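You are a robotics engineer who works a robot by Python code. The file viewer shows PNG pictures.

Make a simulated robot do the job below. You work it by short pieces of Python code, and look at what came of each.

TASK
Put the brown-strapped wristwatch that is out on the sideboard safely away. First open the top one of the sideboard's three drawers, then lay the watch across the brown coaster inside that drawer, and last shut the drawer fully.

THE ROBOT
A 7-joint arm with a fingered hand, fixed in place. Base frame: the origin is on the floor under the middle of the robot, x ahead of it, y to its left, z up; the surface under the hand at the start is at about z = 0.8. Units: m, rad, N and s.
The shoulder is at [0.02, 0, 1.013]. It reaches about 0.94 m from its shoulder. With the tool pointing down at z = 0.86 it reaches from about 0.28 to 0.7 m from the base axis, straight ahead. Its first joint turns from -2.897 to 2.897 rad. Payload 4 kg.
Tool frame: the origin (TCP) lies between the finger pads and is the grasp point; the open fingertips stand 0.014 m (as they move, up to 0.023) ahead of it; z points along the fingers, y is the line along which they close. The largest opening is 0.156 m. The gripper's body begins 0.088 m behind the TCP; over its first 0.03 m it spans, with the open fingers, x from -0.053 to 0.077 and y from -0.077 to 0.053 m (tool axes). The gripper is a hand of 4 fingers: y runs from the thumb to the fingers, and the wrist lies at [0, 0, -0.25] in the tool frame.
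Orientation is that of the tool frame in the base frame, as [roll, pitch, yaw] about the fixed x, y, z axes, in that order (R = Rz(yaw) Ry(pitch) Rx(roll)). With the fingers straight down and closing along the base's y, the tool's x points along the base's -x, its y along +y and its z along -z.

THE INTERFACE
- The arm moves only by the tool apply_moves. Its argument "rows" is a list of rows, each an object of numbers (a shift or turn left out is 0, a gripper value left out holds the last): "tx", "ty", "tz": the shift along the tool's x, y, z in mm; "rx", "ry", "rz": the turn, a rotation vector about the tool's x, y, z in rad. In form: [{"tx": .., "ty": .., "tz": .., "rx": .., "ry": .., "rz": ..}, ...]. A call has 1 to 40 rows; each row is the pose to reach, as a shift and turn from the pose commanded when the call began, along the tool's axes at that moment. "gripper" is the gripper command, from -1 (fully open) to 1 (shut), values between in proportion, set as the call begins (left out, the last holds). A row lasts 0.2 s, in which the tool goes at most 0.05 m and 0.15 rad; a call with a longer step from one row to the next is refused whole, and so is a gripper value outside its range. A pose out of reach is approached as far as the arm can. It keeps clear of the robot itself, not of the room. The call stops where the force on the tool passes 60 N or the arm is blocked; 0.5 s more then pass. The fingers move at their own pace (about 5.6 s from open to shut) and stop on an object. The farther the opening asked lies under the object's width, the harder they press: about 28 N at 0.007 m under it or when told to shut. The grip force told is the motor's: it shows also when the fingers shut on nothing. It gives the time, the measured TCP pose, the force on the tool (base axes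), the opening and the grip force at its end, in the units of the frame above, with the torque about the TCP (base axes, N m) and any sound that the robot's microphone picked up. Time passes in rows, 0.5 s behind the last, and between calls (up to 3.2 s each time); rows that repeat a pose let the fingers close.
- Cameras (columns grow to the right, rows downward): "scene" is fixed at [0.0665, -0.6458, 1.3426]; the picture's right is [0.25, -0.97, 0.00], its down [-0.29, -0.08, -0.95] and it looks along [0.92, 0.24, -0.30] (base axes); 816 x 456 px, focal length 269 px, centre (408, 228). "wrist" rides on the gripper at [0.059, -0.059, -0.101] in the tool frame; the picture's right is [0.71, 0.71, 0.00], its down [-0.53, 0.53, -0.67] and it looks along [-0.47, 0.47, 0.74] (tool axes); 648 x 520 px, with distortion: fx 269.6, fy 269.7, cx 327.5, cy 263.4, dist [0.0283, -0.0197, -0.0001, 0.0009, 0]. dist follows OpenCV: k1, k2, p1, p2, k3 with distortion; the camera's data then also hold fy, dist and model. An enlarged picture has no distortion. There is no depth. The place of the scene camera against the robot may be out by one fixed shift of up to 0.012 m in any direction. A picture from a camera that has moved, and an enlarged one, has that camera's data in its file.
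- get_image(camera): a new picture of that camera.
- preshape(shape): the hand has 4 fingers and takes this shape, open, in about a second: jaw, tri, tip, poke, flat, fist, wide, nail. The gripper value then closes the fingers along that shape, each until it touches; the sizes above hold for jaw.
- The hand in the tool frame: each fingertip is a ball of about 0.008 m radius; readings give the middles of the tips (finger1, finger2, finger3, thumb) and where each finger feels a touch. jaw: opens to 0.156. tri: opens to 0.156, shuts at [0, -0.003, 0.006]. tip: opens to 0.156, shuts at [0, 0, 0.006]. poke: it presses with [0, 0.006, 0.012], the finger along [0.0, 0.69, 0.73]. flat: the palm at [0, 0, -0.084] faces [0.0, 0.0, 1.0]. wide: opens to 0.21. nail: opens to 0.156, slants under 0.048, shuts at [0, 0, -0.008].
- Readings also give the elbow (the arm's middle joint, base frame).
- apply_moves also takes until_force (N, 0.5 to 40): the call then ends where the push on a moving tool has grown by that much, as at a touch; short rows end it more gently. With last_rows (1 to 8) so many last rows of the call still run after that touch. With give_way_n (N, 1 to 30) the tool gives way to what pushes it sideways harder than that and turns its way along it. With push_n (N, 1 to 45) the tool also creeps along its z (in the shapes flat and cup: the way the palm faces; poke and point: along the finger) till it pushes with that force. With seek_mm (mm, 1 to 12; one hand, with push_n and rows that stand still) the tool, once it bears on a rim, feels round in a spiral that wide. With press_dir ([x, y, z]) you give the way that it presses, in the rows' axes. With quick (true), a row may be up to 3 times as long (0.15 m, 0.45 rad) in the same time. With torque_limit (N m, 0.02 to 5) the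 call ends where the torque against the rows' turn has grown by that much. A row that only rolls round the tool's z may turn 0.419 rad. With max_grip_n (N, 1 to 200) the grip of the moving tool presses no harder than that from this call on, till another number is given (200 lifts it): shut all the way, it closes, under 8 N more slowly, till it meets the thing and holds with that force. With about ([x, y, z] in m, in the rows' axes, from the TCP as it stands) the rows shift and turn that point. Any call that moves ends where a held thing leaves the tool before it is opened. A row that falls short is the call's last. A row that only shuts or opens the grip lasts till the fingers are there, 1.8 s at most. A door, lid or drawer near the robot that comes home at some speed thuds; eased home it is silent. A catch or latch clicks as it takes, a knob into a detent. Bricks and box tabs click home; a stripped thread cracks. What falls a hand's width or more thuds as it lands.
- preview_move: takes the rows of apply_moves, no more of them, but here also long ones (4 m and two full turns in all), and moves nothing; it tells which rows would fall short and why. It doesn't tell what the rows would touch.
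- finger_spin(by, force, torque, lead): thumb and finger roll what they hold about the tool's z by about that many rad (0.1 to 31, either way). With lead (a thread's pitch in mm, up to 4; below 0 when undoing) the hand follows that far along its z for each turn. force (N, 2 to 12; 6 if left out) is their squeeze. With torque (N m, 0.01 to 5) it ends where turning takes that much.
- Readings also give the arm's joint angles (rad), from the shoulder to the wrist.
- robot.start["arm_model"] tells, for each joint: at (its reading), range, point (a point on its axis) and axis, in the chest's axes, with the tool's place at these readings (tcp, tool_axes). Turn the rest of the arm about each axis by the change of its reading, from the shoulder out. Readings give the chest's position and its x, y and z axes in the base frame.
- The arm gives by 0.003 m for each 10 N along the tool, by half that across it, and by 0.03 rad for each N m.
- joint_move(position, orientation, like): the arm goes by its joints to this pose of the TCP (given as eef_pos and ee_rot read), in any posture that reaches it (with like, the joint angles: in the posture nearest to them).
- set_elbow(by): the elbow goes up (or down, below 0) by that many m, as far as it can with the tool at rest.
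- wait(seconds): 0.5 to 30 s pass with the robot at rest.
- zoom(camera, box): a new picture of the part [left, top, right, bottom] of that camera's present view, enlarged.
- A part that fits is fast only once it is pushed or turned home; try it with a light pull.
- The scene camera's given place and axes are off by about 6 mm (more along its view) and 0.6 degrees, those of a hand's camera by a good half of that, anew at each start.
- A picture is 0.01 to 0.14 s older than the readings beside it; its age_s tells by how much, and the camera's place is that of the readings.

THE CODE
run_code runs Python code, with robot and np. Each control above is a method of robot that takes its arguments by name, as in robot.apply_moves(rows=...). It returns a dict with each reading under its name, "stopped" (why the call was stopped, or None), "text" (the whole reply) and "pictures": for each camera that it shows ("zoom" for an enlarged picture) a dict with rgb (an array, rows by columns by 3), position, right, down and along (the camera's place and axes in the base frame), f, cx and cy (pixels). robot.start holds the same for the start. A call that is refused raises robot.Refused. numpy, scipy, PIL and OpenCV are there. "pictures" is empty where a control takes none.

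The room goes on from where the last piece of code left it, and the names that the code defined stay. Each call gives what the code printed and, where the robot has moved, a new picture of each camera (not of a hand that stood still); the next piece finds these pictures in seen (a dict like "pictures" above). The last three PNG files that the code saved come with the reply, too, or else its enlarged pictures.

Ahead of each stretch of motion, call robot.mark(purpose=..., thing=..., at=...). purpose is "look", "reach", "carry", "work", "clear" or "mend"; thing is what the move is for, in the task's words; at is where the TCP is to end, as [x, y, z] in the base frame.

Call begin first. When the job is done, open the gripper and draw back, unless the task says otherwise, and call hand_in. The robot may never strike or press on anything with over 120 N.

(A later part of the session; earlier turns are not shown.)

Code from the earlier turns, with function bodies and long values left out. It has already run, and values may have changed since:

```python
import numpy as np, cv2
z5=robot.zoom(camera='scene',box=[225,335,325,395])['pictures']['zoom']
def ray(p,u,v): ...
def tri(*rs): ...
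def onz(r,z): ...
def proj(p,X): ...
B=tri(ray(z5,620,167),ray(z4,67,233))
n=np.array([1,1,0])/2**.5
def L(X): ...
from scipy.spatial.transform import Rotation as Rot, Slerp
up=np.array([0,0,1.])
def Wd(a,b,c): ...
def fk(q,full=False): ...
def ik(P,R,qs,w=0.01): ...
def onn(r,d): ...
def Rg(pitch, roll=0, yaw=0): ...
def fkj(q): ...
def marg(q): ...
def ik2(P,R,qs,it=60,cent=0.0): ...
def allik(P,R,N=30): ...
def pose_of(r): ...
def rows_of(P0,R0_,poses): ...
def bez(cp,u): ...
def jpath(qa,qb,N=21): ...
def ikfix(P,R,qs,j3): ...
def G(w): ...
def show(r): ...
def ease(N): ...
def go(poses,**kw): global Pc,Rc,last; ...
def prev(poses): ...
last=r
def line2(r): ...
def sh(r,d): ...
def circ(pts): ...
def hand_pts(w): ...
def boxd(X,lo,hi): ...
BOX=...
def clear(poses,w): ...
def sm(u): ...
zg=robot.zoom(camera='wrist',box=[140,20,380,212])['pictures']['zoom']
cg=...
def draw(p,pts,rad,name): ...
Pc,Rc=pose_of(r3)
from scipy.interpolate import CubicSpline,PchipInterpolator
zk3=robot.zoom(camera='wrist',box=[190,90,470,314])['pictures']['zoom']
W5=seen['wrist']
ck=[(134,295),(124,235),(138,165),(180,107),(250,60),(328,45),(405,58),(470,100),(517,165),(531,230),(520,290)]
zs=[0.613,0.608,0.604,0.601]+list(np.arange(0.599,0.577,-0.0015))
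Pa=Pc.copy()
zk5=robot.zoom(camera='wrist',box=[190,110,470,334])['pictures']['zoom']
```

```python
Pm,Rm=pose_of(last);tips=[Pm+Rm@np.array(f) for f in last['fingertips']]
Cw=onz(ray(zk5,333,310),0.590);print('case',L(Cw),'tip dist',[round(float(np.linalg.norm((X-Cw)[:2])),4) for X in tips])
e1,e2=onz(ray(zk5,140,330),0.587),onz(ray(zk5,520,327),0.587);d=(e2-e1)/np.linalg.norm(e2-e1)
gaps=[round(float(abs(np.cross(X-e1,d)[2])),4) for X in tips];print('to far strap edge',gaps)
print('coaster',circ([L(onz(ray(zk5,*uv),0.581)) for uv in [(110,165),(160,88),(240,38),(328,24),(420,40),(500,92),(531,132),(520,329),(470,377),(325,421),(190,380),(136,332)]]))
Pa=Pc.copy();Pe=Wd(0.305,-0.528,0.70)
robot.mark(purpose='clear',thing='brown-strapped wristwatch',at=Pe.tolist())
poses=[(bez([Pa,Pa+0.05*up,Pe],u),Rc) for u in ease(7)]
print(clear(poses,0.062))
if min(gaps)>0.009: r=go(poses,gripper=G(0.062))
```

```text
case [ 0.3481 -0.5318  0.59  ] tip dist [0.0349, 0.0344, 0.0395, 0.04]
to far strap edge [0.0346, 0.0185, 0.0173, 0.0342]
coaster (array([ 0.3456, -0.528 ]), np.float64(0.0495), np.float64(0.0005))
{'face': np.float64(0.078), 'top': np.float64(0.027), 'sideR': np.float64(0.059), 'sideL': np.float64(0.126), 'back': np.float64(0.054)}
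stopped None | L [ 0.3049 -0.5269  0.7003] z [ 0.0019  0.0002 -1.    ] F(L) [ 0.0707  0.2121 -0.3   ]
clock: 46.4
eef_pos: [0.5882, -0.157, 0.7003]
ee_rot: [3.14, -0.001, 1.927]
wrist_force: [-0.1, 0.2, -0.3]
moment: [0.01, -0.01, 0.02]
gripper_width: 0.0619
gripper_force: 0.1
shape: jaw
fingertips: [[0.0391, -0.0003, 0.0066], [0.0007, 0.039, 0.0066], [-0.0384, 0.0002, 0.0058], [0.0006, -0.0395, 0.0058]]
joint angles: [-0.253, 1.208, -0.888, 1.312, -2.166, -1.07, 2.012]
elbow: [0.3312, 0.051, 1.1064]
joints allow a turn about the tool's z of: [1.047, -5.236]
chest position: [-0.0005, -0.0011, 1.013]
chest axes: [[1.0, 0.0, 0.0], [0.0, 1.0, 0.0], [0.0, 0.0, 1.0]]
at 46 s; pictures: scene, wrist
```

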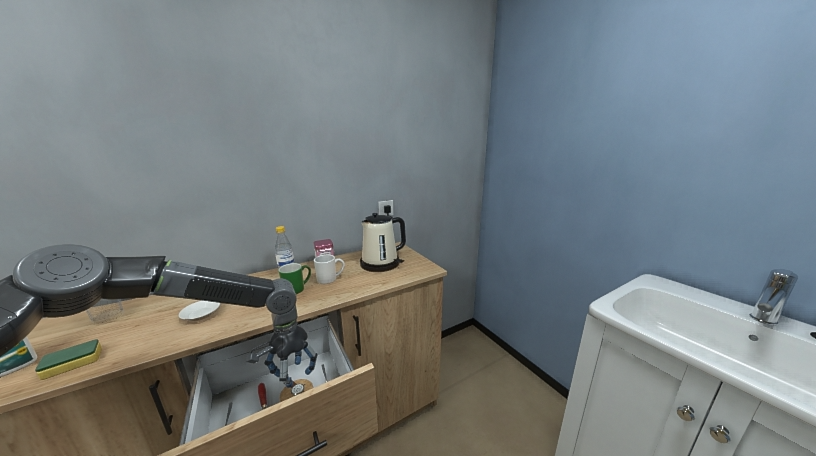

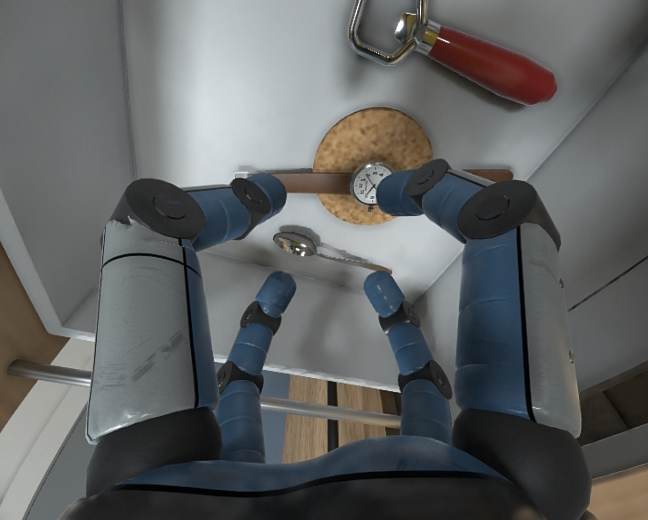

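```python
zm=robot.zoom(camera='wrist',box=[220,60,530,308])['pictures']['zoom']
BOX['bar']=((0.085,-0.57,0.655),(0.097,-0.397,0.667))
kp=np.array([[*L(Pc),0,69.6],[0.288,-0.524,0.775,3,70.5],[0.245,-0.515,0.835,12,73],[0.165,-0.502,0.85,28,77],[0.085,-0.49,0.82,46,82],[0.047,-0.484,0.755,64,86],[0.042,-0.483,0.70,78,89],[0.06,-0.483,0.668,85,90],[0.10,-0.483,0.661,86,90]])
sl=np.r_[0,np.cumsum(np.linalg.norm(np.diff(kp[:,:3],axis=0),axis=1))];sp=PchipInterpolator(sl/sl[-1],kp)
uu=ease(25)
path3=[(Wd(*sp(u)[:3]),Rg(sp(u)[3],sp(u)[4])) for u in uu]
pr=(Pc,Rc)
for P,R in path3:
    c=clear([(P,R)],0.062);print(L(P),{k:float(c[k]) for k in ('face','top','bar','sideR')},round(Rot.from_matrix(pr[1].T@R).magnitude(),3));pr=(P,R)
prev(path3+[(Wd(a,-0.483,0.661),Rg(86,90)) for a in (0.2,0.3,0.43,0.33)])
print(clear([(Wd(0.425,-0.483,0.661),Rg(86,90))],0.062)['top'])
```

```text
[ 0.3041 -0.5277  0.7123] {'face': 0.077, 'top': 0.036, 'bar': 0.152, 'sideR': 0.065} 0.002
[ 0.3019 -0.5272  0.7268] {'face': 0.074, 'top': 0.035, 'bar': 0.158, 'sideR': 0.07} 0.006
[ 0.2983 -0.5263  0.7428] {'face': 0.071, 'top': 0.039, 'bar': 0.165, 'sideR': 0.078} 0.012
[ 0.2932 -0.5252  0.76  ] {'face': 0.068, 'top': 0.046, 'bar': 0.172, 'sideR': 0.088} 0.017
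[ 0.2869 -0.5237  0.7779] {'face': 0.069, 'top': 0.057, 'bar': 0.176, 'sideR': 0.101} 0.021
[ 0.2773 -0.5216  0.7985] {'face': 0.071, 'top': 0.077, 'bar': 0.181, 'sideR': 0.116} 0.035
[ 0.2637 -0.5187  0.8193] {'face': 0.075, 'top': 0.104, 'bar': 0.184, 'sideR': 0.128} 0.053
[ 0.2472 -0.5154  0.834 ] {'face': 0.071, 'top': 0.13, 'bar': 0.184, 'sideR': 0.138} 0.063
[ 0.2267 -0.5118  0.8411] {'face': 0.059, 'top': 0.152, 'bar': 0.177, 'sideR': 0.145} 0.074
[ 0.2011 -0.5076  0.8467] {'face': 0.047, 'top': 0.18, 'bar': 0.169, 'sideR': 0.151} 0.091
[ 0.174  -0.5034  0.8498] {'face': 0.042, 'top': 0.209, 'bar': 0.16, 'sideR': 0.156} 0.098
[ 0.1482 -0.4994  0.8483] {'face': 0.038, 'top': 0.236, 'bar': 0.151, 'sideR': 0.158} 0.096
[ 0.1214 -0.4954  0.8403] {'face': 0.034, 'top': 0.262, 'bar': 0.139, 'sideR': 0.159} 0.098
[ 0.0972 -0.4919  0.8283] {'face': 0.038, 'top': 0.286, 'bar': 0.126, 'sideR': 0.163} 0.101
[ 0.0788 -0.489   0.8145] {'face': 0.045, 'top': 0.306, 'bar': 0.113, 'sideR': 0.167} 0.104
[ 0.0628 -0.4866  0.7941] {'face': 0.041, 'top': 0.323, 'bar': 0.095, 'sideR': 0.17} 0.107
[ 0.0511 -0.4847  0.7702] {'face': 0.043, 'top': 0.337, 'bar': 0.076, 'sideR': 0.174} 0.107
[ 0.0458 -0.4838  0.7473] {'face': 0.049, 'top': 0.345, 'bar': 0.058, 'sideR': 0.172} 0.106
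[ 0.0432 -0.4832  0.7242] {'face': 0.054, 'top': 0.351, 'bar': 0.043, 'sideR': 0.172} 0.108
[ 0.042  -0.483   0.7028] {'face': 0.058, 'top': 0.357, 'bar': 0.034, 'sideR': 0.173} 0.094
[ 0.0472 -0.483   0.6825] {'face': 0.055, 'top': 0.357, 'bar': 0.026, 'sideR': 0.172} 0.082
[ 0.059  -0.483   0.6685] {'face': 0.045, 'top': 0.35, 'bar': 0.017, 'sideR': 0.167} 0.052
[ 0.0716 -0.483   0.6642] {'face': 0.032, 'top': 0.339, 'bar': 0.011, 'sideR': 0.161} 0.011
[ 0.086  -0.483   0.6617] {'face': 0.018, 'top': 0.325, 'bar': 0.011, 'sideR': 0.153} 0.006
[ 0.1   -0.483  0.661] {'face': 0.004, 'top': 0.312, 'bar': 0.013, 'sideR': 0.145} 0.002
every row is in reach
fingertips at the last pose, as now bent (base frame): [[0.56, -0.083, 0.689], [0.599, -0.122, 0.689], [0.596, -0.125, 0.634], [0.558, -0.086, 0.634]]
0.054
at 46 s; pictures: scene, wrist, 061_zoom.png
```

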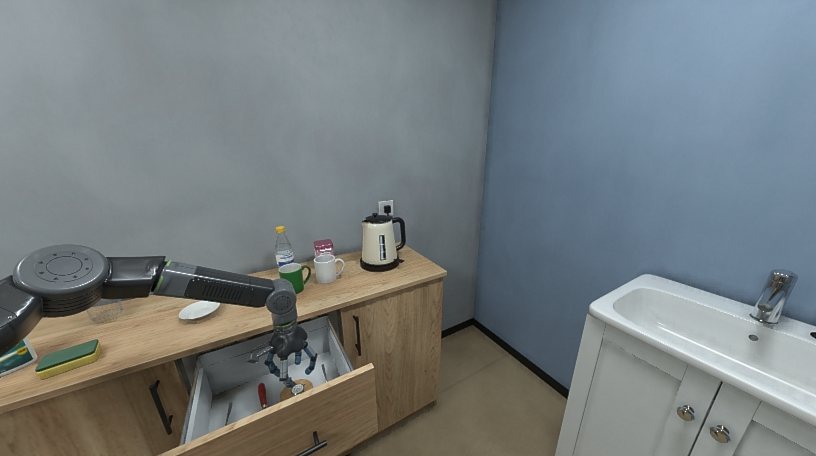

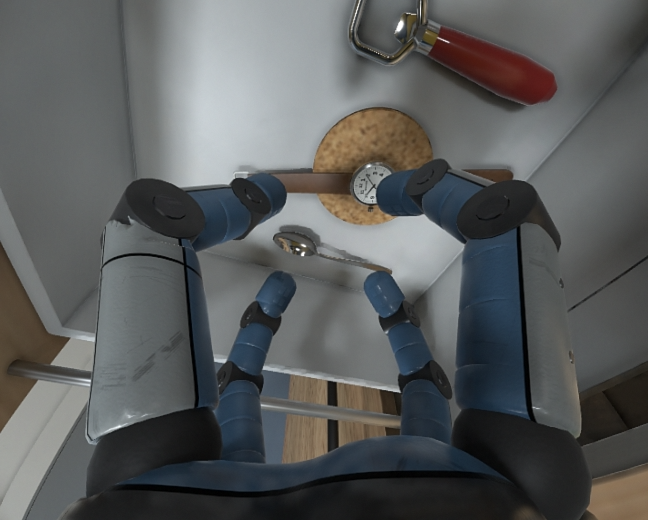

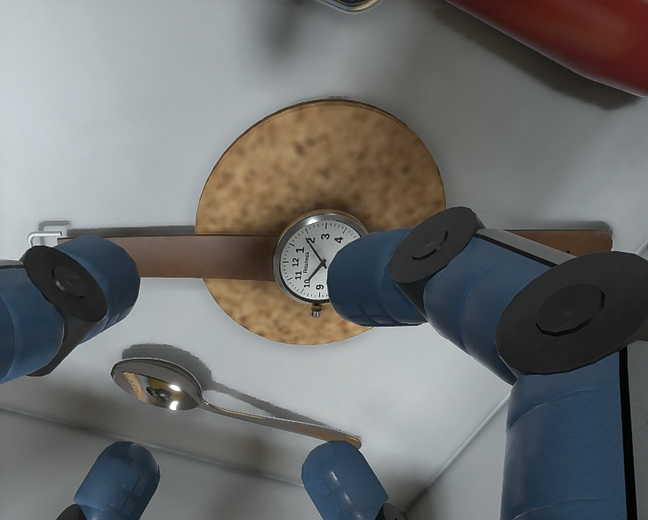

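```python
robot.mark(purpose='reach',thing='front of the top drawer',at=path3[-1][0].tolist())
r=go(path3)
zn=robot.zoom(camera='scene',box=[235,350,355,420])['pictures']['zoom']
```

```text
stopped None | L [ 0.0987 -0.4825  0.6625] z [ 0.9971 -0.0026 -0.0761] F(L) [ 0.2121 -0.495  -0.4   ]
clock: 51.9
eef_pos: [0.411, -0.2714, 0.6625]
ee_rot: [1.678, -0.78, 2.278]
wrist_force: [0.5, -0.2, -0.4]
moment: [0.0, -0.02, 0.02]
gripper_width: 0.0619
gripper_force: 0.0
shape: jaw
fingertips: [[0.0391, -0.0003, 0.0066], [0.0007, 0.039, 0.0066], [-0.0384, 0.0002, 0.0058], [0.0006, -0.0395, 0.0058]]
joint angles: [0.984, 1.491, -0.187, 1.292, -1.733, -1.744, 1.103]
elbow: [0.1948, -0.2761, 1.0025]
joints allow a turn about the tool's z of: [1.92, -4.189]
chest position: [-0.0005, -0.0011, 1.013]
chest axes: [[1.0, 0.0, 0.0], [0.0, 1.0, 0.0], [0.0, 0.0, 1.0]]
at 52 s; pictures: scene, wrist, 065_zoom.png
```

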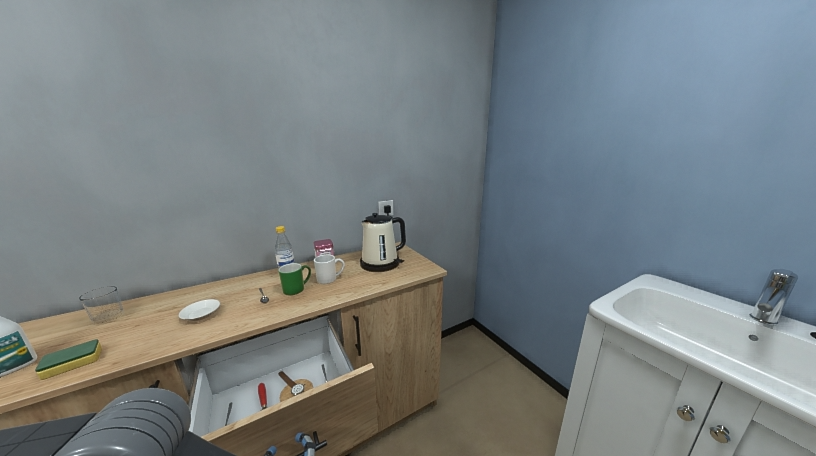

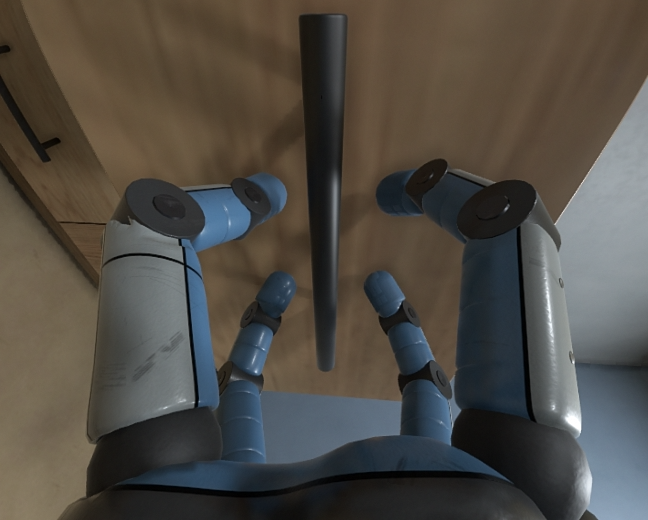

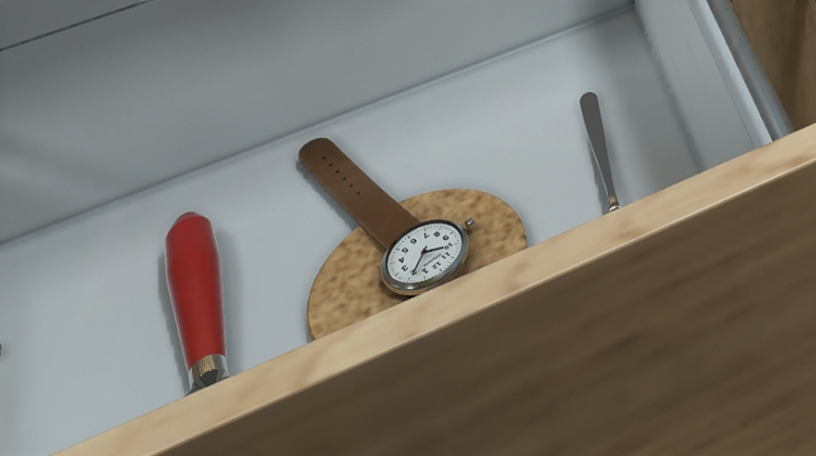

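```python
robot.mark(purpose='work',thing='top drawer (push it shut)',at=Wd(0.42,-0.483,0.661).tolist())
st=np.array([4,5,5,6,8,11,14,17]+[19]*9+[17,14,11,8,5],float);ns=0.10+np.cumsum(st)/st.sum()*0.295
r=go([(Wd(a,-0.483,0.661),Rc) for a in ns])
f0=abs(np.array(r['wrist_force'])@n)
zo=robot.zoom(camera='scene',box=[160,290,400,456])['pictures']['zoom']
if not r['stopped'] and f0<16:
    ns=[0.399,0.403,0.407,0.411,0.414]+list(np.arange(0.4165,0.437,0.002))
    r=go([(Wd(a,-0.483,0.661),Rc) for a in ns],until_force=float(max(8,21-f0)))
zp=robot.zoom(camera='scene',box=[160,290,400,456])['pictures']['zoom']
```

```text
stopped None | L [ 0.3888 -0.4809  0.6609] z [ 0.998  -0.0034 -0.0633] F(L) [-11.738   2.687   1.9  ]
clock: 56.7
eef_pos: [0.615, -0.0651, 0.6609]
ee_rot: [1.66, -0.78, 2.29]
wrist_force: [-10.2, -6.4, 1.9]
moment: [0.21, -0.31, 0.1]
gripper_width: 0.0614
gripper_force: 0.0
shape: jaw
fingertips: [[0.0388, 0.0002, 0.0065], [0.0008, 0.0387, 0.0065], [-0.0384, 0.0002, 0.0058], [0.0006, -0.0395, 0.0058]]
touch: [[0.0383, 0.0044, 0.0163], [0.0059, 0.039, 0.0161], -, -]
joint angles: [0.599, 1.475, 0.094, 1.328, -1.435, -1.358, 1.103]
elbow: [0.2925, -0.1835, 1.0106]
joints allow a turn about the tool's z of: [1.745, -4.189]
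chest position: [-0.0007, -0.0012, 1.013]
chest axes: [[1.0, 0.0, 0.0002], [0.0, 1.0, 0.0001], [-0.0002, -0.0001, 1.0]]
stopped stopped in row 12: the force on the tool changed by as much as was asked; the commanded pose now lies on the row's line, as far along as the tool got | L [ 0.415  -0.4827  0.6622] z [ 0.998  -0.0001 -0.0627] F(L) [-3.8184 -0.1414 -0.7   ]
clock: 59.6
eef_pos: [0.6348, -0.0479, 0.6622]
ee_rot: [1.659, -0.779, 2.294]
wrist_force: [-2.6, -2.8, -0.7]
moment: [0.04, -0.08, -0.01]
gripper_width: 0.0611
gripper_force: 0.0
shape: jaw
fingertips: [[0.038, 0.0001, 0.0072], [-0.0023, 0.0395, 0.0071], [-0.0384, 0.0002, 0.0058], [0.0006, -0.0395, 0.0058]]
touch: [[0.0387, 0.0041, 0.0157], [0.0022, 0.039, 0.0155], -, -]
joint angles: [0.564, 1.489, 0.117, 1.295, -1.41, -1.325, 1.115]
elbow: [0.2978, -0.1724, 1.0017]
joints allow a turn about the tool's z of: [1.745, -4.189]
chest position: [-0.0005, -0.0011, 1.013]
chest axes: [[1.0, 0.0, 0.0], [0.0, 1.0, 0.0], [0.0, 0.0, 1.0]]
heard: click
stopped in row 12: the force on the tool changed by as much as was asked; the commanded pose now lies on the row's line, as far along as the tool got
at 60 s; pictures: scene, wrist, 068_zoom.png, 070_zoom.png
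```

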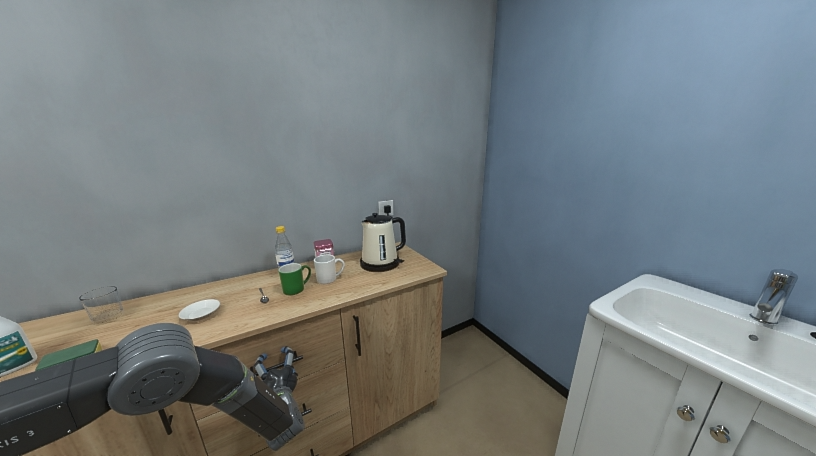

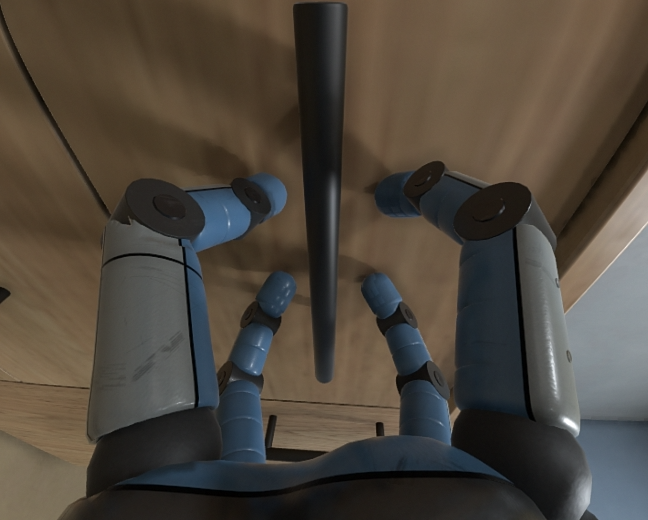

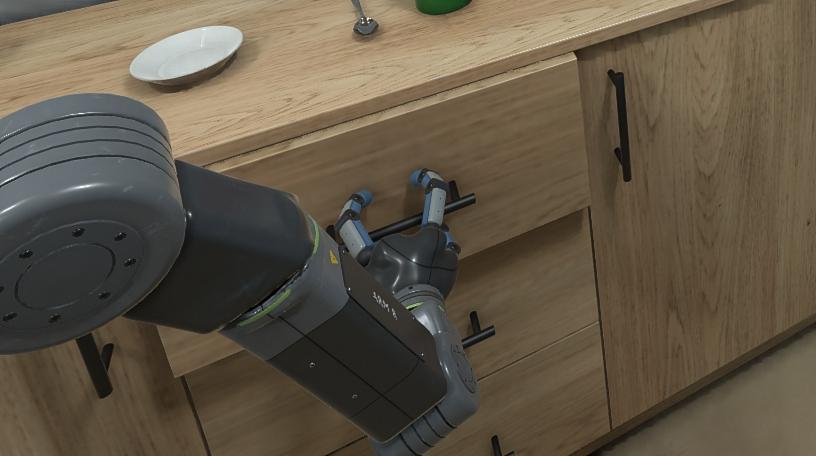

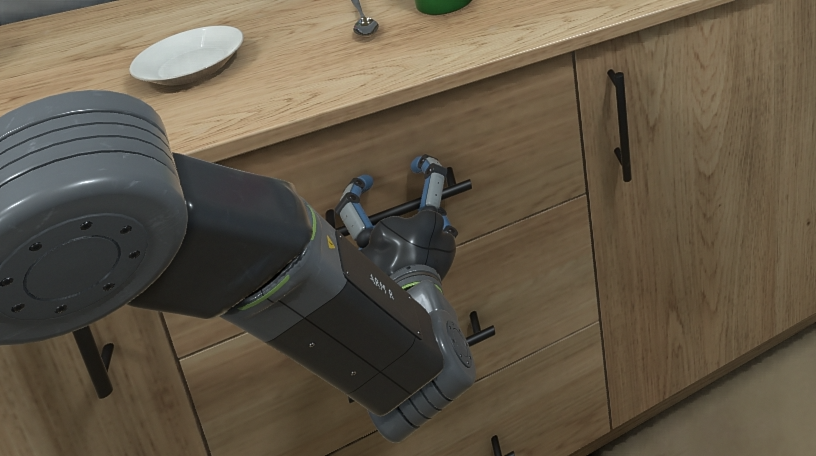

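```python
Pa=Pc.copy();Pe=Wd(0.25,-0.483,0.70)
robot.mark(purpose='clear',thing='top drawer',at=Pe.tolist())
r=go([(bez([Pa,Pa-0.11*n,Pe],u),Rc) for u in ease(12)],gripper=-1)
zq=robot.zoom(camera='scene',box=[225,335,325,395])['pictures']['zoom']
zr=robot.zoom(camera='scene',box=[160,290,400,456])['pictures']['zoom']
g=lambda z:cv2.cvtColor(z['rgb'],cv2.COLOR_RGB2GRAY)
m=cv2.matchTemplate(g(zq)[80:240,500:680],g(z5)[110:210,530:650],cv2.TM_CCOEFF_NORMED);print('handle shift px',np.array(cv2.minMaxLoc(m)[3])-30,m.max(),'px per mm',np.linalg.norm(proj(z5,B[0])-proj(z5,B[0]-0.001*n)))
```

```text
stopped None | L [ 0.2491 -0.4823  0.7004] z [ 0.9976 -0.0016 -0.0689] F(L) [-0.4243 -0.     -0.2   ]
clock: 62.6
eef_pos: [0.5172, -0.1649, 0.7004]
ee_rot: [1.668, -0.782, 2.286]
wrist_force: [-0.3, -0.3, -0.2]
moment: [0.02, -0.02, -0.02]
gripper_width: 0.1558
gripper_force: 0.1
shape: jaw
fingertips: [[0.0857, 0.0005, 0.0064], [0.0008, 0.0862, 0.0067], [-0.0862, 0.0003, 0.0057], [0.0007, -0.0854, 0.0064]]
joint angles: [0.77, 1.33, -0.052, 1.513, -1.571, -1.553, 1.082]
elbow: [0.2511, -0.2291, 1.0556]
joints allow a turn about the tool's z of: [1.92, -4.014]
chest position: [-0.0005, -0.0011, 1.013]
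chest axes: [[1.0, 0.0, 0.0], [0.0, 1.0, 0.0], [0.0, 0.0, 1.0]]
handle shift px [0 0] 0.76773804 px per mm 1.538509946966852
at 63 s; pictures: scene, wrist, 073_zoom.png, 074_zoom.png
```

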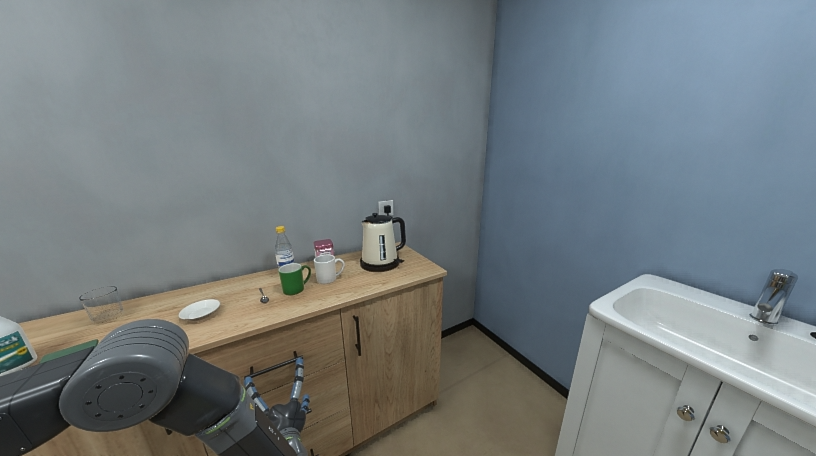

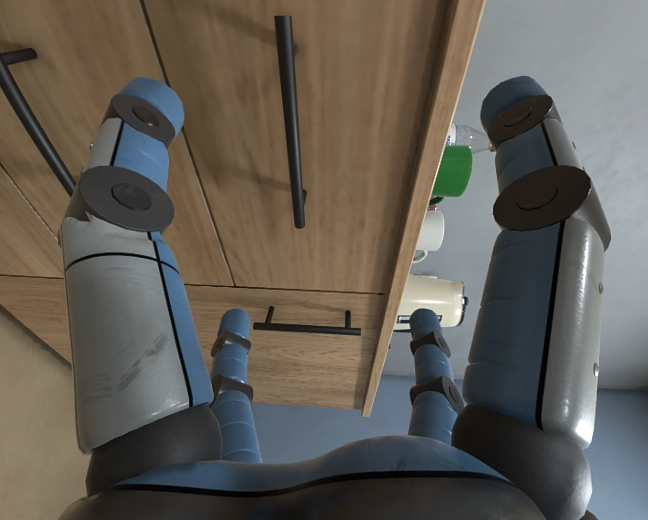

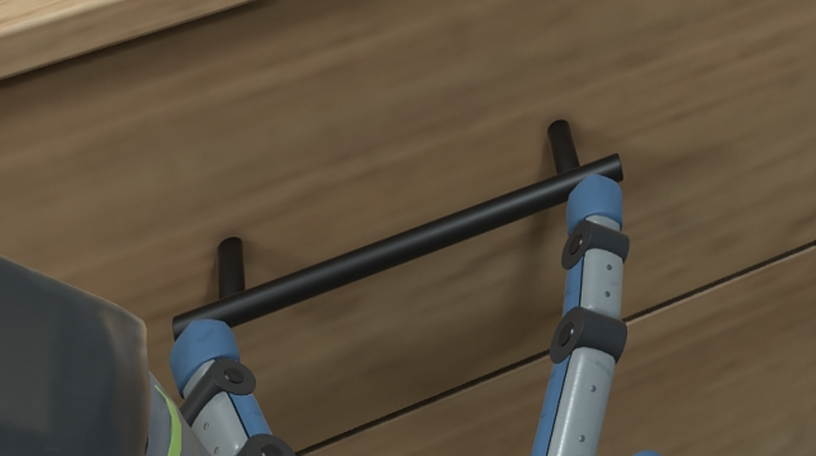

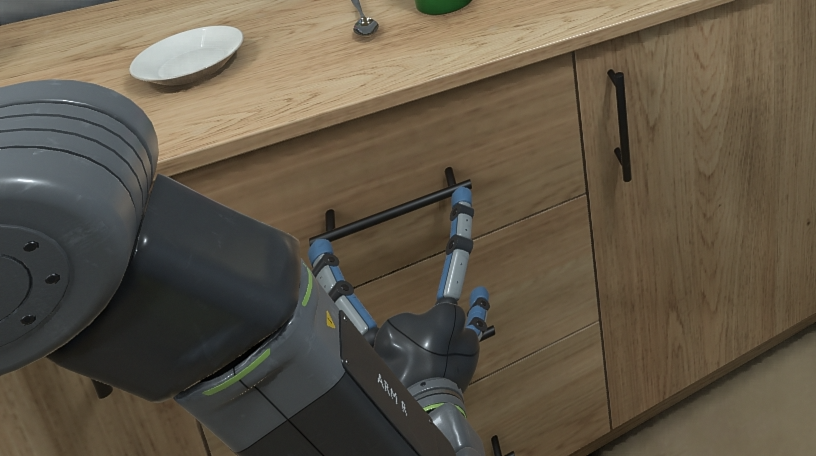

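Request:
hand_in()

```text
Handed in.
```

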